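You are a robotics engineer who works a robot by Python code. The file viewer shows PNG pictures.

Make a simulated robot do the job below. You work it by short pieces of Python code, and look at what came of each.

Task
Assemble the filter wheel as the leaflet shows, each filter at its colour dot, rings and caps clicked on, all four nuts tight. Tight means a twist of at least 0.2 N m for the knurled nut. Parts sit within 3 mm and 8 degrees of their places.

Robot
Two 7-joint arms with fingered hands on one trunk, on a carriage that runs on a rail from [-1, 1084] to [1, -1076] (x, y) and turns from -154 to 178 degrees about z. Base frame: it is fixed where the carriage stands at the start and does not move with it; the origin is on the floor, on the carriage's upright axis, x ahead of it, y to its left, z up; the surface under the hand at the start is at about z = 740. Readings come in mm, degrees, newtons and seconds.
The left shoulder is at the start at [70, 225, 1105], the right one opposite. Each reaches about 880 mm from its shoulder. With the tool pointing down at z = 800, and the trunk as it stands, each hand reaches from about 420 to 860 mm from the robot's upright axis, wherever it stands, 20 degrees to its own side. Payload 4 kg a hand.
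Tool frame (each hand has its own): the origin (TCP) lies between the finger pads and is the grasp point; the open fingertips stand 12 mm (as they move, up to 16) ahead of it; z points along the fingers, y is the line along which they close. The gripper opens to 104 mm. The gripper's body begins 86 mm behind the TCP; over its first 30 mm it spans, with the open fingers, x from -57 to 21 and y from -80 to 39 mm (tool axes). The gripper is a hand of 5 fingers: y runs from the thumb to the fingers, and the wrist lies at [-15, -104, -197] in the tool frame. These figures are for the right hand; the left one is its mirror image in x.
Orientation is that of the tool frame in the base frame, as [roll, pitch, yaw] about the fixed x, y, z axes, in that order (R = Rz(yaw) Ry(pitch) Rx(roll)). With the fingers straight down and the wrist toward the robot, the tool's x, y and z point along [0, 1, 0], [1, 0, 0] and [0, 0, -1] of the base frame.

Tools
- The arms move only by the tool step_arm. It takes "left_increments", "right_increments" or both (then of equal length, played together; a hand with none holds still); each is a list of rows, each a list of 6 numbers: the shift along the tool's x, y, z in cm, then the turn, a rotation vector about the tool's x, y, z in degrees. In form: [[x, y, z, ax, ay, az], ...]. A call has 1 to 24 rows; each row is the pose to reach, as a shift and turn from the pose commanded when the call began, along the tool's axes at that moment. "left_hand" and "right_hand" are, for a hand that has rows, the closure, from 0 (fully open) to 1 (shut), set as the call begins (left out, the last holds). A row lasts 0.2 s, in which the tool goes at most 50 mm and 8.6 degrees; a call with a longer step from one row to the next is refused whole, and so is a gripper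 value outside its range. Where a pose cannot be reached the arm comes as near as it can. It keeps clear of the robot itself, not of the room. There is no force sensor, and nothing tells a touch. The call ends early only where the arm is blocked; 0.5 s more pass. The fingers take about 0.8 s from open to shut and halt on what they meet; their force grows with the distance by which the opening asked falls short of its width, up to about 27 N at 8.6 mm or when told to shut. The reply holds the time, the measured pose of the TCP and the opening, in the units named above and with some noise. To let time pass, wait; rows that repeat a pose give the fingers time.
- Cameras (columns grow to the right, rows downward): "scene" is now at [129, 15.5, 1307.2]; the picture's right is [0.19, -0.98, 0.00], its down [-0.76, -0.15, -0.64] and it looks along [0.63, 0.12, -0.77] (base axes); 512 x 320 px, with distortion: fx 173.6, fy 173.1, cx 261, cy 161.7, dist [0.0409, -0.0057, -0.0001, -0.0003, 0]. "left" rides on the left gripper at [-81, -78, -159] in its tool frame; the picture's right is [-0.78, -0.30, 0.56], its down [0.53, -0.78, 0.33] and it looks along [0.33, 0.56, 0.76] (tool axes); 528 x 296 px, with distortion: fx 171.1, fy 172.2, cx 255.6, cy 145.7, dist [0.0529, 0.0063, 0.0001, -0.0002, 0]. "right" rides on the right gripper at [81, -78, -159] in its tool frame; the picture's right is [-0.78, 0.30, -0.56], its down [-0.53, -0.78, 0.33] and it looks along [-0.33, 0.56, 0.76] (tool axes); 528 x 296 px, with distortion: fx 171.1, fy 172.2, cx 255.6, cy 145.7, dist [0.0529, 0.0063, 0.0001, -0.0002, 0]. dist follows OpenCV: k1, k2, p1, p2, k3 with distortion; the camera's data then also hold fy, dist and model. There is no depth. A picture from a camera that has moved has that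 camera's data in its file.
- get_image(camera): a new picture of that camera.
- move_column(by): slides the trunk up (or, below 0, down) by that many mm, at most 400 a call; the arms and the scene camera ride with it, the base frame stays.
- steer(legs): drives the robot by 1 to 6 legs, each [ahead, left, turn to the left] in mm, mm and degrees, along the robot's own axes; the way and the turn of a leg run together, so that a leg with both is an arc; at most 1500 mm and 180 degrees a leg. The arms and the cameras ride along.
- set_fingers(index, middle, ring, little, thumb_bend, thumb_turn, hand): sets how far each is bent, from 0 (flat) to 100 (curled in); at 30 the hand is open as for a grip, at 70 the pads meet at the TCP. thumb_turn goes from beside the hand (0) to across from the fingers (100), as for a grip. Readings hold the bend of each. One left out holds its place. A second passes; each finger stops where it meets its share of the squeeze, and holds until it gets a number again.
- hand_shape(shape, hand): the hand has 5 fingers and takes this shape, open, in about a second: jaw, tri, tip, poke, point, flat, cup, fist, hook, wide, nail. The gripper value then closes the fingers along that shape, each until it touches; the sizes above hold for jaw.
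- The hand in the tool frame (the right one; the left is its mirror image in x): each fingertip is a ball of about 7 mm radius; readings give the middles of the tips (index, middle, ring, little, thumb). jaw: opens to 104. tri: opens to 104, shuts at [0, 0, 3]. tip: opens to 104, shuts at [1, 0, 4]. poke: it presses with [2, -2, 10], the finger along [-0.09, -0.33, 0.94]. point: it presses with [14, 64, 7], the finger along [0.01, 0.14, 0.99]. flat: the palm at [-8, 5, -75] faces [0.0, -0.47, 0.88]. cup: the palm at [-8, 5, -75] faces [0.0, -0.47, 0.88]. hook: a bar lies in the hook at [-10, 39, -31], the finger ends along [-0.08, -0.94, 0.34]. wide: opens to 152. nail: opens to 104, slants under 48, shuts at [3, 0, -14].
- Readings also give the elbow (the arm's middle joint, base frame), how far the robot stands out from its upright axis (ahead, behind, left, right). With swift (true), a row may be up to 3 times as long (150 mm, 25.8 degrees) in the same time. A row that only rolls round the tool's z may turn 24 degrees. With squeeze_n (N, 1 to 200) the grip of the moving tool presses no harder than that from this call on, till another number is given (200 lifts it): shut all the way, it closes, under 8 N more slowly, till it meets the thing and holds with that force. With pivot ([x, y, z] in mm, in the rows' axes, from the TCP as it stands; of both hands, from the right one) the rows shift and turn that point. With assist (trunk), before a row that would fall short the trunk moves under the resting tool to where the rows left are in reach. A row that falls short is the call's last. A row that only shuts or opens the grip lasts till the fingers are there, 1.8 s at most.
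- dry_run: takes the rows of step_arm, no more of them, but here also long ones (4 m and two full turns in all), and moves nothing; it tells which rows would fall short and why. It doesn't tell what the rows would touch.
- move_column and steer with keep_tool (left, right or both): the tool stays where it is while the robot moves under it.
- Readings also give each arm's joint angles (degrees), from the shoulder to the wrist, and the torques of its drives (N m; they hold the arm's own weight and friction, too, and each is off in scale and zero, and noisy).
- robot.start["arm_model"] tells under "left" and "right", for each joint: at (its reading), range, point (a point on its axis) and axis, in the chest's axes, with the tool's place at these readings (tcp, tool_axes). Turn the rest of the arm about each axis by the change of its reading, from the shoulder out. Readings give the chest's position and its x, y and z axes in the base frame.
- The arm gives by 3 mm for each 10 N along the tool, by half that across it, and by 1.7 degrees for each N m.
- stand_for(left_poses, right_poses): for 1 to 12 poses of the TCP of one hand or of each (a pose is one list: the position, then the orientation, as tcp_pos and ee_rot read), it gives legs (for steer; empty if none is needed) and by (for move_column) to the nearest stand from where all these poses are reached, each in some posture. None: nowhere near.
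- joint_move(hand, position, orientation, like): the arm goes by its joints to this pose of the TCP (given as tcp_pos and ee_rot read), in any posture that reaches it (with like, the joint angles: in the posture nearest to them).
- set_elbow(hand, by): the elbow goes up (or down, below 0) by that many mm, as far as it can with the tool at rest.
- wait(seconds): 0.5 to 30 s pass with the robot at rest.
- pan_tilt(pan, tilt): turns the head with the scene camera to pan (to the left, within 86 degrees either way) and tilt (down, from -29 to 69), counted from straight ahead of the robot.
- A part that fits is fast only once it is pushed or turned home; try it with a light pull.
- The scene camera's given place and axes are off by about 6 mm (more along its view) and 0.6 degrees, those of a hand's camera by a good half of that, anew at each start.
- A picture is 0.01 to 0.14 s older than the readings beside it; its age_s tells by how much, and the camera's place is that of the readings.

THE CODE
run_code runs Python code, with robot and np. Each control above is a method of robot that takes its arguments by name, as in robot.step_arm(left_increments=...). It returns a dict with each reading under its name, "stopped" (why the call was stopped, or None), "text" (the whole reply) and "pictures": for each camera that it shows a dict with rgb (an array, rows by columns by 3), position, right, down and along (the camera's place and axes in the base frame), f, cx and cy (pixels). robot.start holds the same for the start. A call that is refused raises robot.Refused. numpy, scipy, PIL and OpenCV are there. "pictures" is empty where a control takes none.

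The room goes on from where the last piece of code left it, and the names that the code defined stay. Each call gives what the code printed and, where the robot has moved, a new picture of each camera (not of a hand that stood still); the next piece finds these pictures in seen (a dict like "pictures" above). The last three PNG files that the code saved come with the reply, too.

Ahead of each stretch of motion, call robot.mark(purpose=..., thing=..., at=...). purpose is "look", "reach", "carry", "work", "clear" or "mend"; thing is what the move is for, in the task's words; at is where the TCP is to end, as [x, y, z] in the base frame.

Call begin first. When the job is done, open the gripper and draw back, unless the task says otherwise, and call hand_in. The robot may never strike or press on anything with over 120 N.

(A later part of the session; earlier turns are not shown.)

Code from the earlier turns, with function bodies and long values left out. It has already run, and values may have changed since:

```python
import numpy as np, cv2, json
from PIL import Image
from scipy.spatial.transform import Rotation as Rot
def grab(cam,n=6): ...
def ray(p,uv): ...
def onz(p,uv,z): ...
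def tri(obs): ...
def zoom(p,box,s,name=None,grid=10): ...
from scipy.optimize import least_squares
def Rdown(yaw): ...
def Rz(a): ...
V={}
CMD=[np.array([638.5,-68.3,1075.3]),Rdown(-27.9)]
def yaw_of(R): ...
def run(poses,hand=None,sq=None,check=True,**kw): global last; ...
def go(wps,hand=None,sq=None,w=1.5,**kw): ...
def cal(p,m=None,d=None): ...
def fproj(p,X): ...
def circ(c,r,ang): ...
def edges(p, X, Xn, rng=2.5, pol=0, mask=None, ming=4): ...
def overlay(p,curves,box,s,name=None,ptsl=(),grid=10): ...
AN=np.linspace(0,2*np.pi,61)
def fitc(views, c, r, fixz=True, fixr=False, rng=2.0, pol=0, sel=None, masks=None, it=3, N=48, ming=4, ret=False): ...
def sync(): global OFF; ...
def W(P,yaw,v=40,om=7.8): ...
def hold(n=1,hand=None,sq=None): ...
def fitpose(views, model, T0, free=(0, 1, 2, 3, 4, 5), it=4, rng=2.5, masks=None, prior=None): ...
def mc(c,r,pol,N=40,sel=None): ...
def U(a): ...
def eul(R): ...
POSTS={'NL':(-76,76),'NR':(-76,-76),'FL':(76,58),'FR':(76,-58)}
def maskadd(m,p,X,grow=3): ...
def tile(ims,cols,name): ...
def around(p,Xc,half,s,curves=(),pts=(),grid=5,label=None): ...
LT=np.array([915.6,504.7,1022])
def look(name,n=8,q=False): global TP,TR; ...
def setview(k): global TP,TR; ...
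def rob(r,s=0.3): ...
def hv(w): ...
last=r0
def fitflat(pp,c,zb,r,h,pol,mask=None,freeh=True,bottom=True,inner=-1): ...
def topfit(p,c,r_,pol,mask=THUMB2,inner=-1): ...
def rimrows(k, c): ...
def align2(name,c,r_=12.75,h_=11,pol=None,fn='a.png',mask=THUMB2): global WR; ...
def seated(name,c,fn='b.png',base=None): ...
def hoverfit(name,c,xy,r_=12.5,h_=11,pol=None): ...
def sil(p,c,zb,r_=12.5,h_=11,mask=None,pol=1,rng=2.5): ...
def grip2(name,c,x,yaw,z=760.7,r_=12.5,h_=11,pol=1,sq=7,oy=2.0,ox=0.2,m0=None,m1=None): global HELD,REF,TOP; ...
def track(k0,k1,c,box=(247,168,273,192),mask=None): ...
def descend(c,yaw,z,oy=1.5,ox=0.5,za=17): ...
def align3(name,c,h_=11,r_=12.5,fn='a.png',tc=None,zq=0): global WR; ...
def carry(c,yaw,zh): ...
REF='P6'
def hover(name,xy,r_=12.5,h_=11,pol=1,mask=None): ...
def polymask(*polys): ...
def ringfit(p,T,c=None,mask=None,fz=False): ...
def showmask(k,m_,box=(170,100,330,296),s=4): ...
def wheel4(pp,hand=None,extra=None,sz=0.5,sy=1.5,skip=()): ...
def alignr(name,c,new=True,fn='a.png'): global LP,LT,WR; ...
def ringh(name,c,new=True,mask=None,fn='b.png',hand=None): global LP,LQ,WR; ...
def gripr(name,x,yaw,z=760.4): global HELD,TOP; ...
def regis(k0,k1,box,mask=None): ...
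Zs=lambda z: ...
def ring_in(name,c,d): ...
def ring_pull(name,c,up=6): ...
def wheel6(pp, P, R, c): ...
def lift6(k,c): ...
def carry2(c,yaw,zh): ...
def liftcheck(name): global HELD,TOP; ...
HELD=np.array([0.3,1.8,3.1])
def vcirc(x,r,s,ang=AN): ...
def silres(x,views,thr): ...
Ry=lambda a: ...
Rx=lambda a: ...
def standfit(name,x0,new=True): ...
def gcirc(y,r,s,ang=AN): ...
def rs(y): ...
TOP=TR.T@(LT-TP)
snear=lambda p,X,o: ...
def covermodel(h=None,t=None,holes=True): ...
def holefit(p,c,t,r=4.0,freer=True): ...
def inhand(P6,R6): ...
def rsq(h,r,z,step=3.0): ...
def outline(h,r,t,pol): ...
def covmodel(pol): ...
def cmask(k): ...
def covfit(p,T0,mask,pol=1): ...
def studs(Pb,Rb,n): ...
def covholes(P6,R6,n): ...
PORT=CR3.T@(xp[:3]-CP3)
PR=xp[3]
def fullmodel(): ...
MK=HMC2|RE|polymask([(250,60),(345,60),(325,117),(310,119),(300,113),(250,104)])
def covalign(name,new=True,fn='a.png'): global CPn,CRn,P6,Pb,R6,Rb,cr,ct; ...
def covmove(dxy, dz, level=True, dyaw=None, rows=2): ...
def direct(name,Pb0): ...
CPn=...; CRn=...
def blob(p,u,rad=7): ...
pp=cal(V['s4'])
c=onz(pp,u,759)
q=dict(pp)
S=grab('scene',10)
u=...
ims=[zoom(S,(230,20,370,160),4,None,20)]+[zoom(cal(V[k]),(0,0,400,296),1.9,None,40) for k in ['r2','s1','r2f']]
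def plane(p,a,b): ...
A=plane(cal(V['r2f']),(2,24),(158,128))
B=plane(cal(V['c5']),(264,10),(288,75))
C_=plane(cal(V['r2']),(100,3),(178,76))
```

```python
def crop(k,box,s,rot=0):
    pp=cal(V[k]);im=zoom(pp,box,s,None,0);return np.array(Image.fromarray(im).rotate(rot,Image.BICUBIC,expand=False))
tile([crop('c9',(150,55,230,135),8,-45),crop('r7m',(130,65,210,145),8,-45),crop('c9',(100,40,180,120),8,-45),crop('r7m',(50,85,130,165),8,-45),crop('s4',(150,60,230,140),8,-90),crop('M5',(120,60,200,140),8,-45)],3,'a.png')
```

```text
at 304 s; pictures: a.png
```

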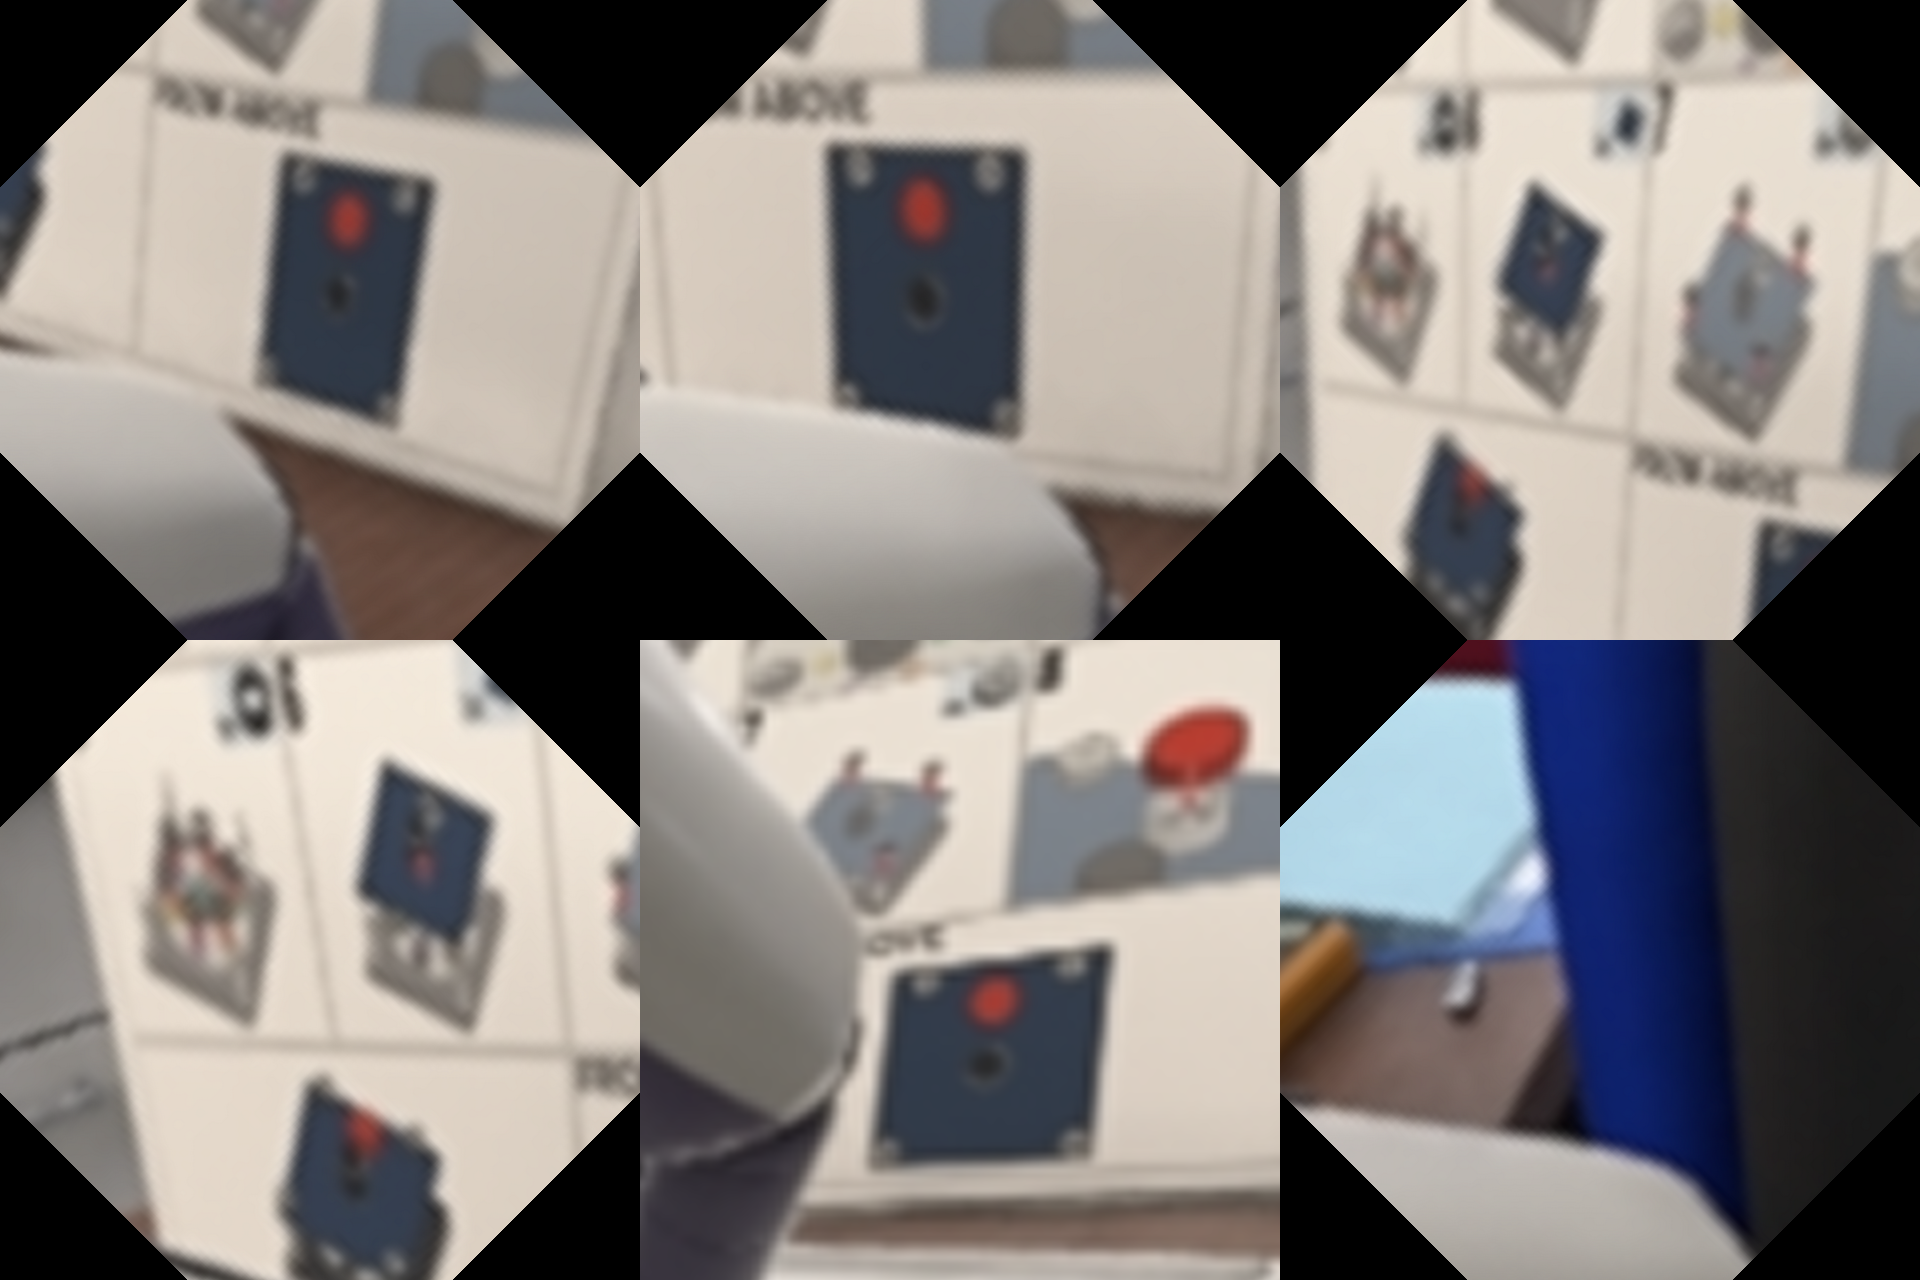

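```python
robot.mark(purpose='clear',thing='blue cover',at=list(CMD[0]+[0,0,35]))
run([(CMD[0]+[0,0,-0.8],CMD[1])],hand=hv(36),sq=200,check=False)
p=look('c10',12);P6,R6,i,e=fitpose([p],fullmodel(),(CPn,CRn),masks=[MK]);a,b=inhand(P6,R6);print('cover',TP+TR@a,eul(TR@b),i)
COV=(TP+TR@a,Rz(eul(TR@b)[2]))
OFF=np.array([0,0,0.3]);robot.mark(purpose='reach',thing='first knurled nut',at=[703,101.3,760])
s=CMD[0];tg=np.array([703,101.4,0])-Rdown(40)@[0.3,1.7,0]
go([(s+[0,0,14],CMD[1],14),(np.r_[s[:2],866],CMD[1],30),(np.array([tg[0],50,866]),38,44),W(tg+[0,0,815],40,40),W(tg+[0,0,783],40,22)])
p=look('n1',12);sync()
```

```text
t 306.1 tcp [694.5 -99.8 827.2] yaw 34.6 rot [-179.6, -1.3, 124.6] cmd [694.25 -99.41 827.5 ] w 36.7  
c10 true [695.51 -99.59 827.24] yaw 34.53 tilt [-1.1   0.89] true-cmd [ 1.27 -0.18 -0.27] dz -0.09
cover [700.26 -99.54 810.47] [  0.04   0.12 -20.21] (119, 0.082)
t 308.4 tcp [702.   99.7 784.1] yaw 39.7 rot [180.0, -0.3, 129.7] cmd [701.89 100.08 782.7 ] w 36.7  
n1 true [702.78  99.17 783.71] yaw 39.68 tilt [-0.19  0.26] true-cmd [ 0.89 -0.91  1.01] dz 0.92
at 308 s; pictures: scene, left
```

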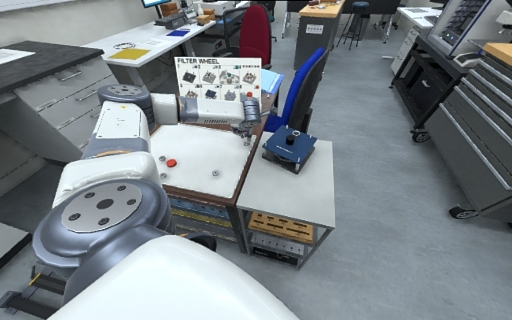

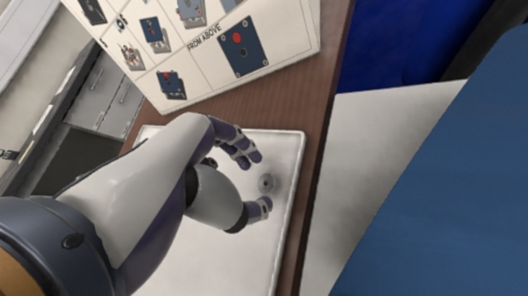

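```python
ZN=759.0
def nutxy(p,c,z=ZN,rad=6):
    u=blob(p,fproj(p,np.r_[c[:2],z])[0],rad);return onz(p,u,z),u
def nutview(name,c,fn='b.png',extra=()):
    p=cal(V[name]);q=dict(p);q['rgb']=np.clip(p['rgb']*1.5,0,255).astype(np.uint8)
    tile([around(q,c-[0,0,6],26,10,[circ(c,12,AN),circ(c-[0,0,9],12,AN),circ(c,3.2,AN)]+list(extra)),around(q,c-[0,0,6],26,10)],2,fn)
def gripn(name,xy,yaw,z=760.3,sq=10):
    global TOP,HELD,REF
    p=setview(name);c,u=nutxy(p,xy);print('nut',c,TR.T@(c-TP))
    descend(c,yaw,z,oy=1.8,ox=0.3)
    p=look(name+'a',8,q=True);c,u=nutxy(p,c);print('before',TR.T@(c-TP))
    r=hold(1,1.0,sq);print(r['left_fingertips'])
    p=look(name+'b',12);sync();c,u=nutxy(p,c);TOP=TR.T@(c-TP);HELD=TOP.copy();REF=name+'b';print('nut',c,'in tool',TOP,u)
    nutview(name+'b',c,'c.png')
c,u=nutxy(p,(703,101.4));nutview('n1',c)
gripn('n1',(703,101.4),40)
```

```text
nut [703.38 101.38 759.  ] [ 1.18  1.86 24.71]
t 309.5 tcp [701.6  99.2 760.6] yaw 40.1 rot [-179.7, 0.1, 130.1] cmd [701.3 100.9 759.8] w 36.7  
before [0.62 2.22 1.27]
t 311.0 tcp [701.6  99.5 760.4] yaw 40.1 rot [-179.7, 0.1, 130.1] cmd [701.3 100.9 759.8] w 17.4  
[[-9.2, 14.6, 4.2], [7.1, 15.6, 3.7], [25.2, -6.2, -59.7], [35.9, -7.1, -65.5], [0.4, -16.7, 3.2]]
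n1b true [702.45 100.18 760.1 ] yaw 40.09 tilt [-0.06 -0.15] true-cmd [ 1.14 -0.72  0.3 ] dz 0.70
nut [702.36 100.85 759.  ] in tool [0.57 0.37 1.1 ] [255.21 180.27]
at 311 s; pictures: scene, left, b.png, c.png
```

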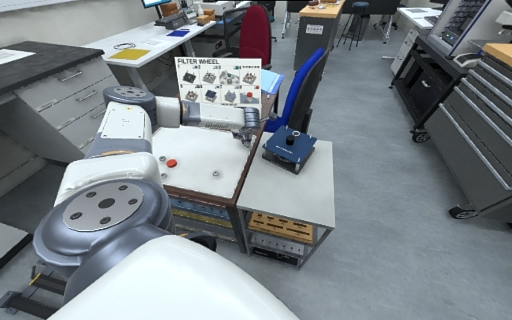

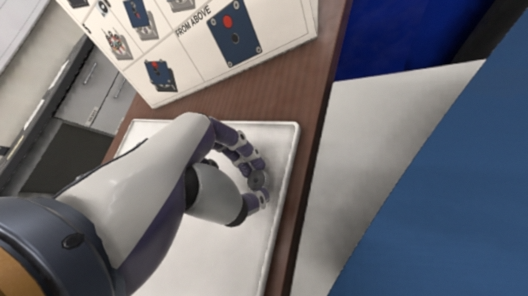

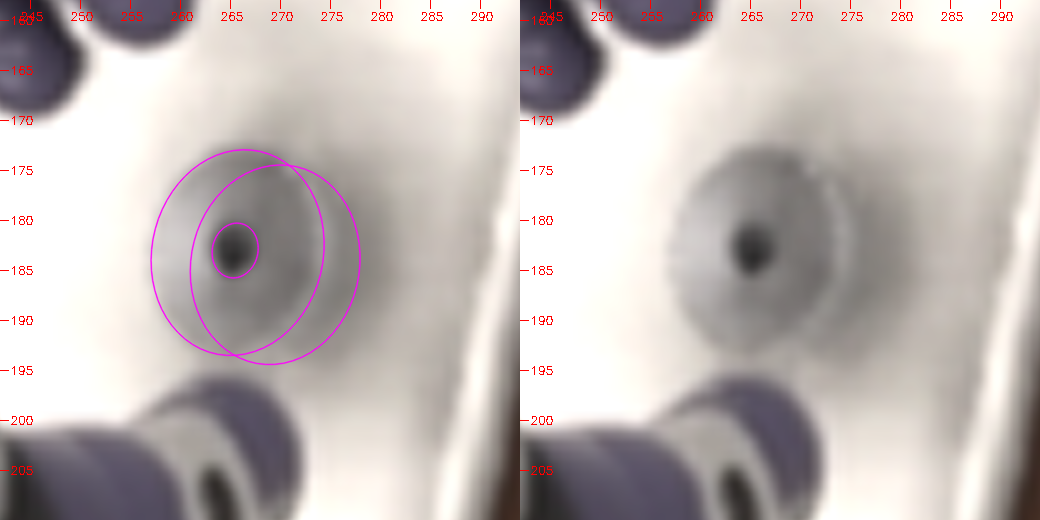

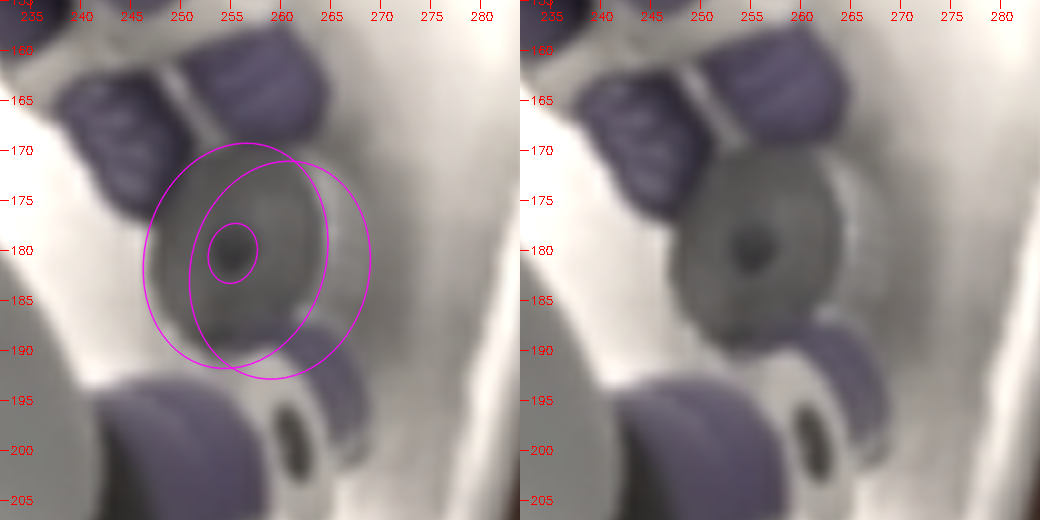

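```python
def borefit(p,T,r=2.9):
    x,i,e=fitc([p],T,r,fixz=True,fixr=False,rng=2.0,pol=1,N=32,ming=1.5,ret=True);return x[:3],(i,round(x[3],2)),e
p=setview('n1b');T,i,e=borefit(p,TP+TR@TOP);print(TR.T@(T-TP),i);TOP=TR.T@(T-TP);HELD=TOP.copy()
COV=(np.array([699.2,-99.6,810.5]),Rz(-20.2))
def stud(n,C=None):
    C=COV if C is None else C;return C[0]+C[1]@np.r_[POSTS[n],0]
def carryn(n,yaw,zh=848):
    c=stud(n);tg=np.array([c[0],c[1],0.])-Rdown(yaw)@[HELD[0],HELD[1],0];s=CMD[0];y0=yaw_of(CMD[1])
    d=tg-np.r_[s[:2],0];L=np.linalg.norm(d);u=d/L;zc=872
    # where the straight way first comes within 45 mm of the cover
    f=next((f for f in np.linspace(0,1,50) if np.abs(COV[1].T@(s+d*f-COV[0]))[:2].max()<87+45),1.0)
    wp=[(s+[0,0,12],CMD[1],14),(np.r_[(s+d*f*0.2)[:2],820],y0+(yaw-y0)*0.2*f,35),(np.r_[(s+d*f)[:2],zc],y0+(yaw-y0)*f,44),W(tg+[0,0,zc-4],yaw,40),W(tg+[0,0,zh+7],yaw,18),W(tg+[0,0,zh],yaw,8)]
    return go(wp)
OFF=np.array([0.5,-1.0,0]);c=stud('NL');robot.mark(purpose='carry',thing='first knurled nut',at=[c[0],c[1],830])
carryn('NL',58)
p=look('n1c',12)
Image.fromarray(zoom(p,(225,150,305,220),12,None,5)).save('a.png')
```

```text
[0.27 0.81 1.1 ] ((32, 0.1), np.float64(2.73))
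t 313.4 tcp [654.9  -3.1 848.5] yaw 57.7 rot [-179.8, 0.2, 147.7] cmd [653.42  -1.86 848.  ] w 17.4  
n1c true [654.22  -2.82 848.61] yaw 57.78 tilt [ 0.06 -0.11] true-cmd [ 0.8  -0.97  0.61] dz -0.26
at 313 s; pictures: scene, left, a.png
```

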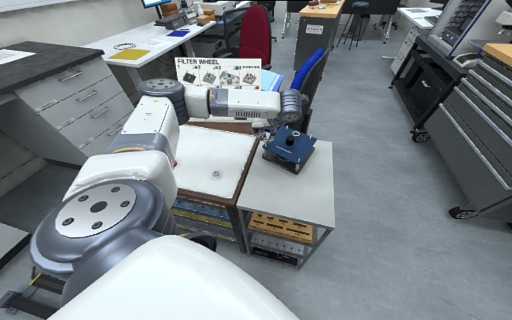

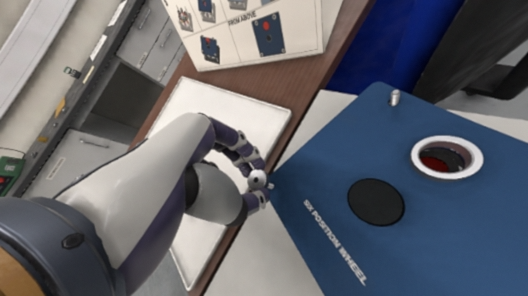

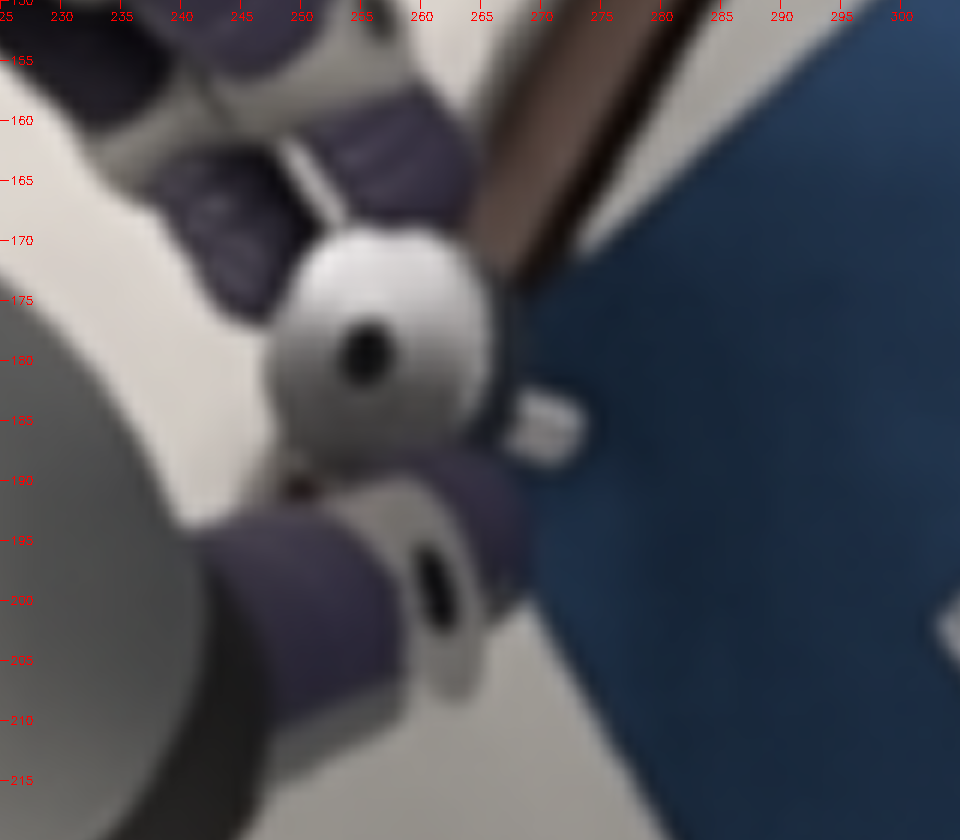

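```python
HMN=polymask([(0,0),(150,90),(215,108),(247,122),(263,150),(271,172),(271,200),(267,212),(248,220),(238,230),(222,230),(186,216),(150,296),(0,296)])
NUTS={}
def coverfit(p,hand=None,free=(0,1,2,5),C=None):
    C=COV if C is None else C;mk=HMN if hand is None else hand
    for n in POSTS:
        c=stud(n,C);r=12.5 if n in NUTS else 3;mk=maskadd(mk,p,np.r_[circ(c,r,AN),circ(c+[0,0,18],r,AN)],1)
    kb=C[0]+C[1]@[-4.1,0.3,0];mo=maskadd(mk,p,np.r_[circ(kb,16.3,AN),circ(kb+[0,0,28.5],16.3,AN)],1)
    pt=C[0]+C[1]@PORT;mo2=maskadd(mo,p,np.r_[circ(pt,16,AN),circ(pt-[0,0,15.5],16,AN)],1)
    P,R=C
    for it in range(4):
        dat=[]
        for md,m_ in [(x_,mo2) for x_ in covmodel(1)]+[(mc(PORT,PR,-1,60),mo)]:
            L,O,pol=md[:3];X=L@R.T+P;e,n,ok=edges(p,X,O@R.T+P,2.5 if it<2 else 1.25,pol,m_,12)
            if len(md)>3:ok&=md[3](p,X,(O-L)@R.T)
            ok&=(X-p['position'])@p['along']>20
            dat.append((L[ok],e[ok],n[ok]))
        L=np.concatenate([d_[0] for d_ in dat]);e=np.concatenate([d_[1] for d_ in dat]);n=np.concatenate([d_[2] for d_ in dat]);fr=list(free)
        def up(y):
            z=np.zeros(6);z[fr]=y;return P+z[:3],Rot.from_rotvec(np.radians(z[3:])).as_matrix()@R
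        def rs(y):
            a,b=up(y);return ((fproj(p,L@b.T+a)-e)*n).sum(1)
        def pri(y):
            a,b=up(y);return [(a[2]-810.5)/1.0*0.5,(eul(b)[2]-eul(C[1])[2])/1.0*0.5]
        s=least_squares(lambda y:np.r_[rob(rs(y),0.25),pri(y)],np.zeros(len(fr)));er=np.median(np.abs(rs(s.x)));P,R=up(s.x)
    return P,R,(len(e),round(float(er),3)),e
def footfit(p,c,r=3.0):
    # near arc of the stud's foot and its two sides
    x=np.array(c[:2],float);ang=np.linspace(0,2*np.pi,40,endpoint=False)
    for k in range(3):
        dv=x-p['position'][:2];dv/=np.linalg.norm(dv);co=np.cos(ang)*dv[0]+np.sin(ang)*dv[1];t=np.array([-dv[1],dv[0],0]);dat=[]
        X=circ((x[0],x[1],c[2]),r,ang);e,n,ok=edges(p,X,circ((x[0],x[1],c[2]),r+1,ang),2 if k==0 else 1.25,-1,None,8);ok&=co<-0.1;dat.append((X[ok]-np.r_[x,0],e[ok],n[ok]))
        for sg in (1,-1):
            X=np.r_[x,c[2]]+sg*r*t+np.linspace(0.5,4,6)[:,None]*[0,0,1];e,n,ok=edges(p,X,X+sg*t,2 if k==0 else 1.25,-1,None,8);dat.append((X[ok]-np.r_[x,0],e[ok],n[ok]))
        L=np.concatenate([d_[0] for d_ in dat]);e=np.concatenate([d_[1] for d_ in dat]);n=np.concatenate([d_[2] for d_ in dat])
        if len(L)<8:return np.array(c),(0,9),np.zeros((0,2))
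        rs=lambda y:((fproj(p,L+np.r_[y,0])-e)*n).sum(1);x=least_squares(lambda y:rob(rs(y)),x).x
    return np.r_[x,c[2]],(len(e),round(float(np.median(np.abs(rs(x)))),2)),e
def alignn(name,n,new=True,fn='a.png',foot=True):
    global LT,LC,LS
    p=look(name,12) if new else setview(name)
    T0=TP+TR@TOP;T,i,e=borefit(p,T0);LT=T
    P,R,i2,e2=coverfit(p);LC=(P,R);c=stud(n,LC);LS=c
    print('in-hand shift',TR.T@(T-T0),i,'cover',P,'%.2f'%eul(R)[2],i2,'\n by cover: stud-bore',(c-T)[:2],'in tool',(TR.T@(c-T))[:2],'nut bottom over cover %.2f'%(T[2]-14-P[2]))
    ef=[];f=c
    if foot:
        f,i3,ef=footfit(p,c);print(' by foot: stud-bore',(f-T)[:2],'in tool',(TR.T@(f-T))[:2],i3)
    q=dict(p);q['rgb']=np.clip(p['rgb']*1.4,0,255).astype(np.uint8)
    tile([overlay(q,[circ(T,11.4,AN),circ(c,3,AN),circ(c+[0,0,17.5],3,AN)],(238,160,284,206),12,None,list(e)+[ef],5),overlay(q,[],(170,40,528,296),2.15,None,[e2],20)],2,fn)
    return (c-T)[:2],(f-T)[:2]
dc,df=alignn('n1c','NL',False)
```

```text
in-hand shift [-0.4  0.3  0. ] ((32, 0.04), np.float64(2.84)) cover [698.26 -98.07 811.22] -20.00 (145, 0.141) 
 by cover: stud-bore [-2.08  1.31] in tool [2.52 0.04] nut bottom over cover 22.29
 by foot: stud-bore [-1.36 -0.4 ] in tool [ 1.   -1.02] (31, 0.08)
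at 313 s; pictures: a.png
```

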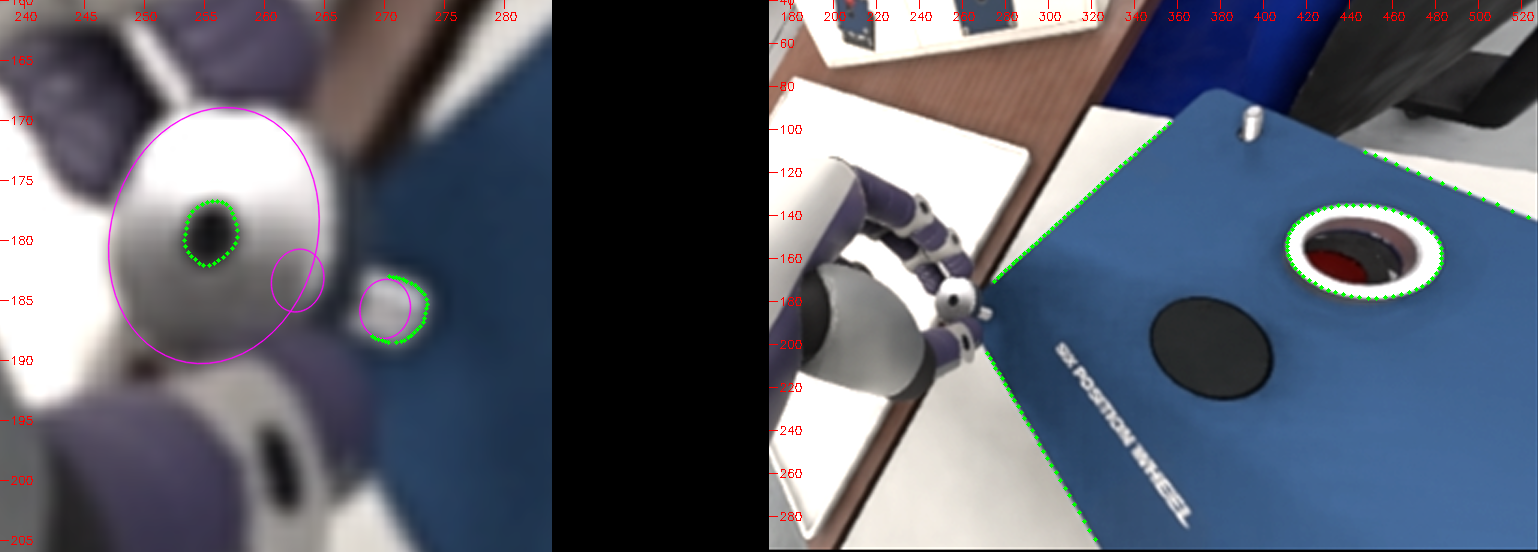

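```python
ims=[]
for k,ns in [('c10',['FR','FL']),('n1c',['FL'])]:
    pp=cal(V[k])
    if k=='c10':P6,R6,i,e=fitpose([pp],fullmodel()[:3],(np.array([700.2,-99.5,810.5]),Rz(-20.2)),free=(0,1,2,5),masks=[MK]);C=(P6,R6)
    else:C=LC
    print(k,C[0],eul(C[1])[2])
    for n_ in ns:
        c=C[0]+C[1]@np.r_[np.array(POSTS[n_])-0.4*np.sign(POSTS[n_]),0];q=dict(pp);q['rgb']=np.clip(pp['rgb']*1.3,0,255).astype(np.uint8)
        ims+=[around(q,c+[0,0,9],13,17,[circ(c+[0,0,17.5],2.1,AN),circ(c+[0,0,16.6],3,AN),circ(c,3.75,AN),circ(c,3,AN)]),around(q,c+[0,0,9],13,17)]
tile(ims[::2]+ims[1::2],3,'a.png')
```

```text
c10 [700.23 -99.53 810.51] -20.2961157275734
n1c [698.26 -98.07 811.22] -20.004982809685618
at 313 s; pictures: a.png
```

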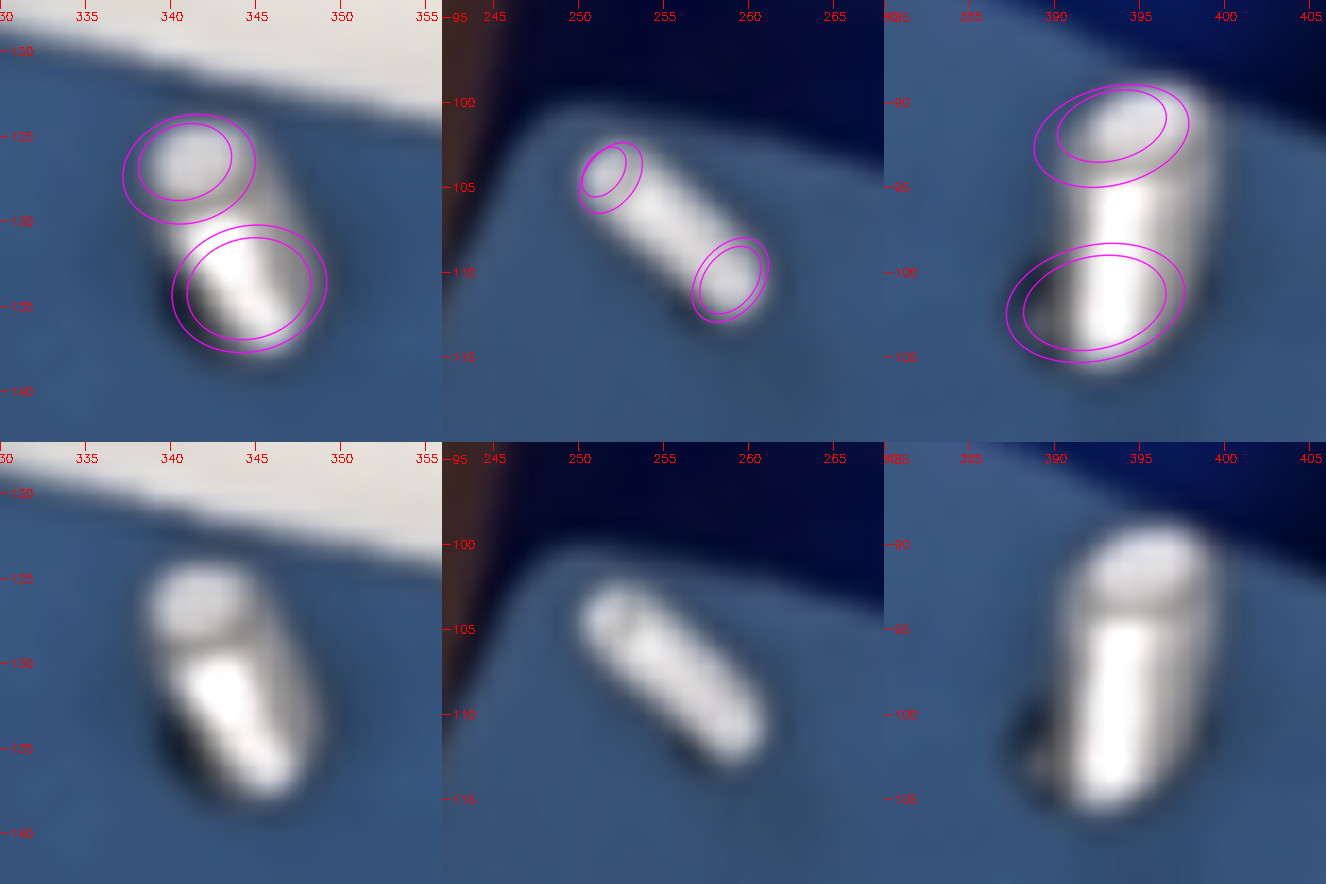

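```python
SOFF={'NL':(0.4,-0.7),'NR':(0.4,0.1),'FL':(-0.3,-1.1),'FR':(-0.4,-0.1)}
def stud(n,C=None):
    C=COV if C is None else C;return C[0]+C[1]@np.r_[np.array(POSTS[n])+SOFF[n],0]
TOP=TR.T@(LT-TP);dd=(stud('NL',LC)-LT)[:2];print(dd)
s=CMD[0].copy();R_=CMD[1];dd=np.r_[dd*0.9,0]
run([(s+dd+[0,0,-1.2],R_),(s+dd+[0,0,-3],R_)])
dc,df=alignn('n1d','NL')
```

```text
[-1.94  0.51]
t 314.2 tcp [653.9  -2.4 845.4] yaw 57.7 rot [-179.8, 0.1, 147.7] cmd [651.67  -1.4  845.  ] w 17.7  
n1d true [654.57  -2.35 844.95] yaw 57.76 tilt [ 0.06 -0.08] true-cmd [ 2.9  -0.95 -0.05] dz 1.04
in-hand shift [-0.17  0.1   0.  ] ((32, 0.05), np.float64(2.9)) cover [700.26 -98.57 811.09] -20.00 (144, 0.121) 
 by cover: stud-bore [-0.5  -0.47] in tool [ 0.23 -0.64] nut bottom over cover 18.77
 by foot: stud-bore [-0.03 -1.23] in tool [-0.57 -1.04] (31, 0.2)
at 314 s; pictures: scene, left, a.png
```

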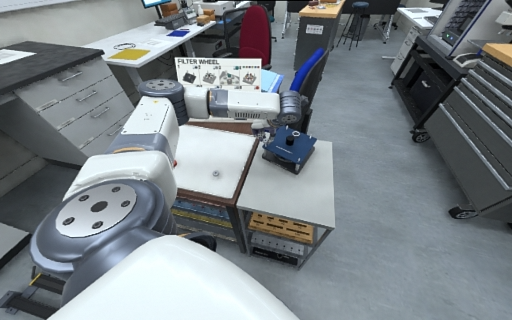

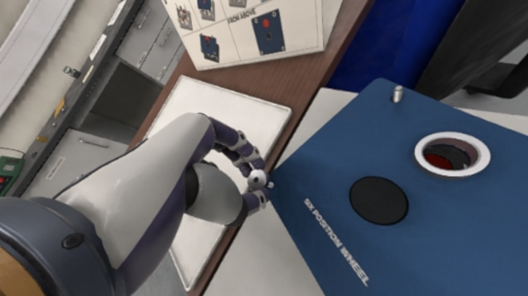

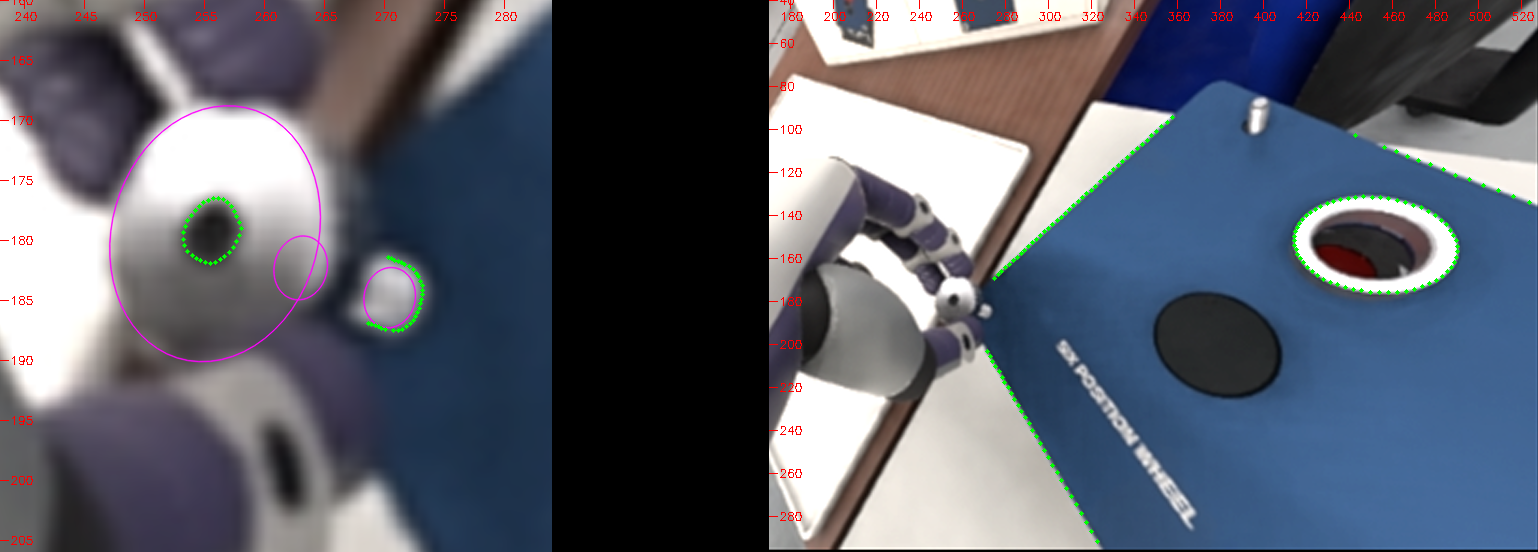

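```python
s=CMD[0].copy();R_=CMD[1];dd=np.array([-0.3,-0.3,0])
run([(s+dd+[0,0,-z],R_) for z in (1,2.4,3.8,5)])
dc,df=alignn('n1e','NL')
```

```text
t 315.2 tcp [652.4  -1.9 839.5] yaw 57.7 rot [-179.8, 0.1, 147.7] cmd [651.37  -1.7  840.  ] w 17.7  
n1e true [652.21  -3.27 839.32] yaw 57.79 tilt [ 0.06 -0.19] true-cmd [ 0.85 -1.57 -0.68] dz 0.42
in-hand shift [-0.23  0.15  0.  ] ((32, 0.06), np.float64(2.85)) cover [698.36 -99.19 809.88] -19.92 (142, 0.149) 
 by cover: stud-bore [-0.25 -0.23] in tool [ 0.17 -0.27] nut bottom over cover 14.34
 by foot: stud-bore [ 0.29 -1.11] in tool [-0.76 -0.72] (31, 0.21)
at 315 s; pictures: scene, left, a.png
```

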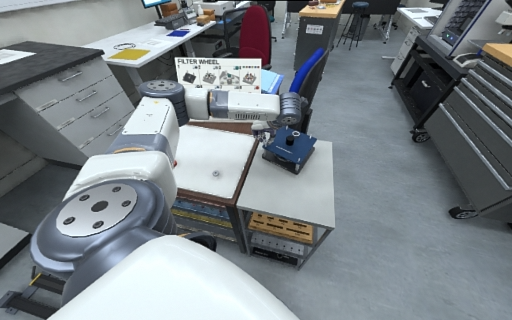

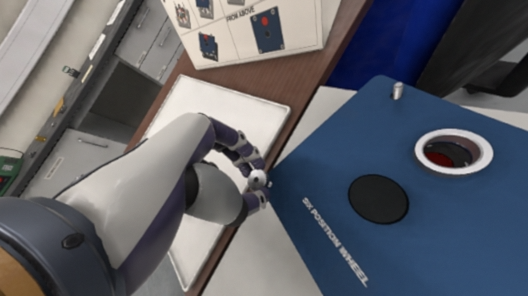

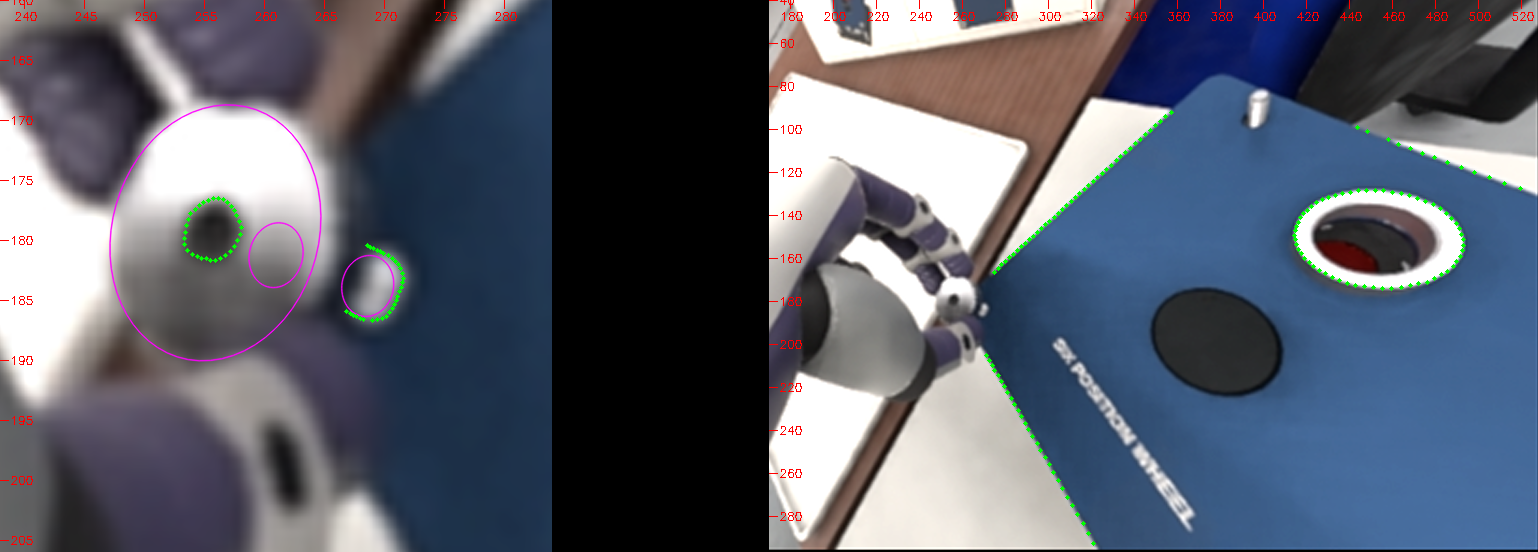

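```python
TOP=TR.T@(LT-TP)
def nutstate(name,n,fn=None,hand=None):
    global LC,LS,LT
    p=look(name,10,q=True);P,R,i2,e2=coverfit(p,hand);LC=(P,R);c=stud(n,LC);LS=c
    T,i,e=borefit(p,TP+TR@TOP);LT=T
    v=T-p['position'];o=p['position'];t=((c[:2]-o[:2])@v[:2])/(v[:2]@v[:2]);Q=o+t*v
    lag=TP[2]-(P[2]-810.5)*0.6-CMD[0][2]
    print(name,'hand over cover %.2f'%(TP[2]-P[2]),'lag %.2f'%lag,'nut bottom over cover (on axis) %.2f'%(Q[2]-14-P[2]),'side %.2f'%np.linalg.norm(Q[:2]-c[:2]),'stud in tool',(TR.T@(c-TP))[:2],'shift',(TR.T@(T-TP)-TOP)[:2],'cover',P,'%.2f'%eul(R)[2],i2,'yaw lag %.2f'%(yaw_of(TR)-yaw_of(CMD[1])))
    if fn:
        q=dict(p);q['rgb']=np.clip(p['rgb']*1.4,0,255).astype(np.uint8);tile([overlay(q,[circ(T,11.4,AN)],(236,158,282,204),12,None,list(e),5),overlay(q,[],(236,158,282,204),12,None,[],5)],2,fn)
    return lag,Q[2]-14-P[2]
for k in range(4):
    s=CMD[0].copy();R_=CMD[1];run([(s+[0,0,-1.9],R_),(s+[0,0,-3.8],R_)])
    lag,h=nutstate('n1f%d'%k,'NL','a.png')
    if lag>1.0 or h<1.5 or np.linalg.norm((TR.T@(LT-TP)-TOP)[:2])>0.6:break
```

```text
t 316.0 tcp [653.2  -2.4 836.7] yaw 57.7 rot [-179.8, 0.2, 147.7] cmd [651.37  -1.7  836.2 ] w 17.7  
n1f0 hand over cover 26.38 lag 0.63 nut bottom over cover (on axis) 11.22 side 0.10 stud in tool [-0.25  1.28] shift [-0.04  0.08] cover [699.78 -97.51 810.38] -20.10 (138, 0.115) yaw lag -0.30
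t 316.8 tcp [652.2  -2.4 833.4] yaw 57.7 rot [-179.8, 0.2, 147.7] cmd [651.37  -1.7  832.4 ] w 17.7  
n1f1 hand over cover 22.07 lag 0.26 nut bottom over cover (on axis) 7.26 side 0.31 stud in tool [-0.54  0.83] shift [-0.28 -0.1 ] cover [697.09 -97.3  810.71] -19.94 (126, 0.113) yaw lag -0.19
t 317.4 tcp [652.4  -2.8 829.5] yaw 57.7 rot [-179.8, 0.2, 147.7] cmd [651.37  -1.7  828.6 ] w 18.0  
n1f2 hand over cover 18.70 lag 0.74 nut bottom over cover (on axis) 2.59 side 0.07 stud in tool [-0.02  1.17] shift [-0.27 -0.57] cover [699.17 -98.46 810.86] -19.96 (130, 0.142) yaw lag -0.26
at 317 s; pictures: scene, left, a.png
```

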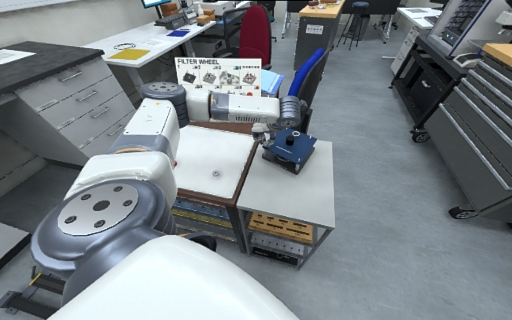

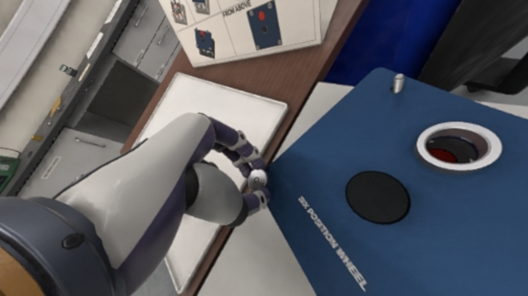

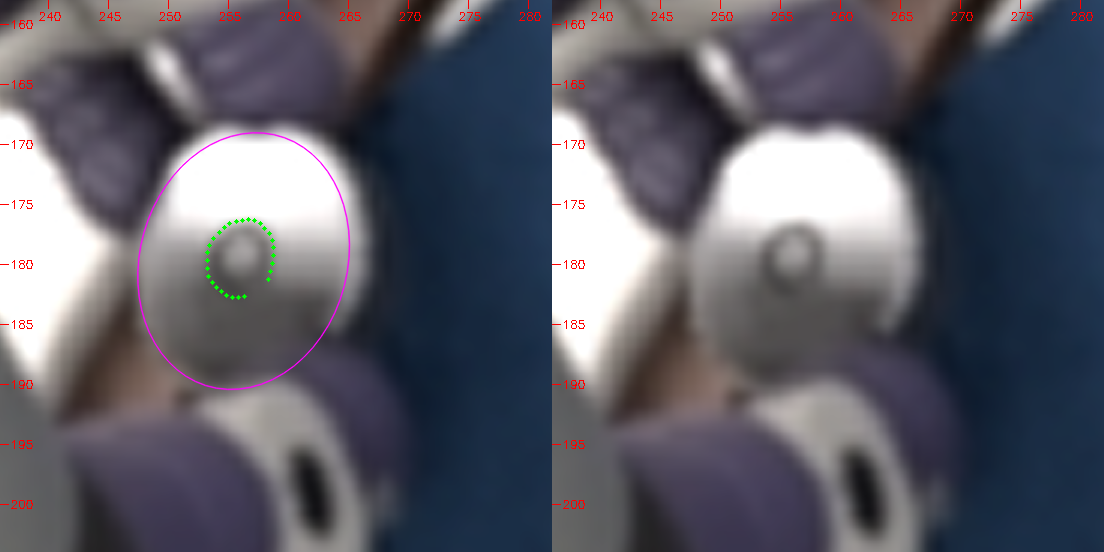

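```python
TK='left_joint torques'
def torq(n=12):
    return np.mean([robot.get_image(camera='left')[TK] for _ in range(n)],0)
t0=torq();print(t0)
s=CMD[0].copy();R_=CMD[1];run([(s+[0,0,-1.1],R_),(s+[0,0,-2.2],R_)])
lag,h=nutstate('n1g','NL','a.png');t1=torq();print(t1-t0)
```

```text
Traceback (most recent call last):
  File "code215", line 4, in <module>
    t0=torq();print(t0)
  File "code215", line 3, in torq
    return np.mean([robot.get_image(camera='left')[TK] for _ in range(n)],0)
                    ~~~~~~~~~~~~~~~~~~~~~~~~~~~~~~^^^^
KeyError: 'left_joint torques'
at 317 s; pictures: none, as the robot has not moved
```

```python
r=robot.get_image(camera='left'); print(r.keys()); print(r['text']); print(last['text'])
```

```text
dict_keys(['stopped', 'text', 'taken', 'pictures'])
taken
time_s: 317.4
left_tcp_pos: [652.4, -2.8, 829.5]
left_ee_rot: [-179.8, 0.2, 147.7]
left_gripper_width: 18.0
left_shape: tri
left_bend: [65.0, 64.0, 100.0, 100.0, 62.0, 100.0]
left_fingertips: [[-9.7, 13.5, 4.9], [8.1, 13.8, 4.3], [25.3, -4.8, -65.8], [36.3, -6.3, -69.8], [-1.8, -17.9, 2.5]]
left_joint angles: [79.2, 58.3, -90.1, 101.9, 53.8, -105.6, 127.9]
left_joint torques: [12.36, 1.08, 8.66, 0.0, -0.48, -0.52, 0.01]
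left_elbow: [466.1, 212.3, 1074.9]
right_tcp_pos: [461.3, -548.2, 1076.6]
right_ee_rot: [180.0, 0.0, 62.2]
right_gripper_width: 104.0
right_shape: jaw
right_bend: [30.0, 30.0, 30.0, 30.0, 30.0, 97.0]
right_fingertips: [[6.3, 57.9, 3.3], [-11.2, 58.4, 4.0], [-28.3, 59.4, -0.2], [-42.8, 57.2, -18.9], [-0.4, -59.0, 1.8]]
right_joint angles: [90.8, 38.1, -62.6, 96.6, -117.3, 95.8, -129.7]
right_joint torques: [17.8, 1.18, 6.78, -0.35, -0.43, -0.41, 0.09]
right_elbow: [113.1, -645.4, 1122.2]
left joints allow a turn about the tool's z of: [280.0, -50.0]
trunk travel left (down, up): [-605.0, 335.0]
robot x, y, heading: [-2.0, -111.5, -28.0]
stands out: [689.0, 774.0, 1308.0, 1107.0]
chest position: [0.5, -109.5, 1110.5]
chest axes: [[0.8838, -0.4679, -0.0002], [0.4679, 0.8838, 0.0001], [0.0002, -0.0002, 1.0]]
head pan, tilt: [42.0, 48.1]
at 317 s; pictures: none, as the robot has not moved
```

```python
t0=np.array(last[TK])
s=CMD[0].copy();R_=CMD[1];run([(s+[0,0,-1.1],R_),(s+[0,0,-2.2],R_)])
lag,h=nutstate('n1g','NL','a.png');print(np.array(last[TK])-t0)
am=robot.start['arm_model']['left'] if 'arm_model' in robot.start else None;print(am)
```

```text
t 318.0 tcp [651.4  -2.7 829.3] yaw 57.7 rot [-179.9, 0.2, 147.7] cmd [651.37  -1.7  826.4 ] w 18.5  
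n1g hand over cover 17.96 lag 2.16 nut bottom over cover (on axis) 2.41 side 0.13 stud in tool [-0.06  1.31] shift [ 0.06 -0.26] cover [699.15 -97.81 810.73] -19.95 (129, 0.102) yaw lag -0.14
[-2.29 -0.81 -0.89  0.61  0.65  0.26  0.03]
{'at': [62.46, 44.65, -15.36, 106.81, 53.17, -114.95, 25.03], 'range': [[-66.0, 170.0], [-23.0, 147.0], [-147.0, 147.0], [2.0, 144.0], [-164.0, 164.0], [-115.0, 115.0], [-172.0, 172.0]], 'point': [[70.0, 155.0, 0.0], [70.0, 225.0, 0.0], [134.3, 296.7, -33.6], [296.7, 460.2, -96.5], [353.5, 433.3, -13.2], [441.0, 349.8, 167.7], [474.1, 349.8, 123.8]], 'axis': [[0.0, -1.0, 0.0], [0.4624, 0.0, 0.8867], [-0.6308, -0.7028, 0.329], [0.4784, -0.686, -0.5482], [-0.4024, 0.3836, -0.8312], [-0.338, -0.9061, -0.2546], [-0.6017, 0.0, 0.7987]], 'slides': [False, False, False, False, False, False, False], 'tcp': [545.4, 334.8, -29.6], 'tool_axes': [[0.0001, 1.0, 0.0], [1.0, -0.0001, -0.0001], [-0.0001, 0.0, -1.0]]}
at 318 s; pictures: scene, a.png
```

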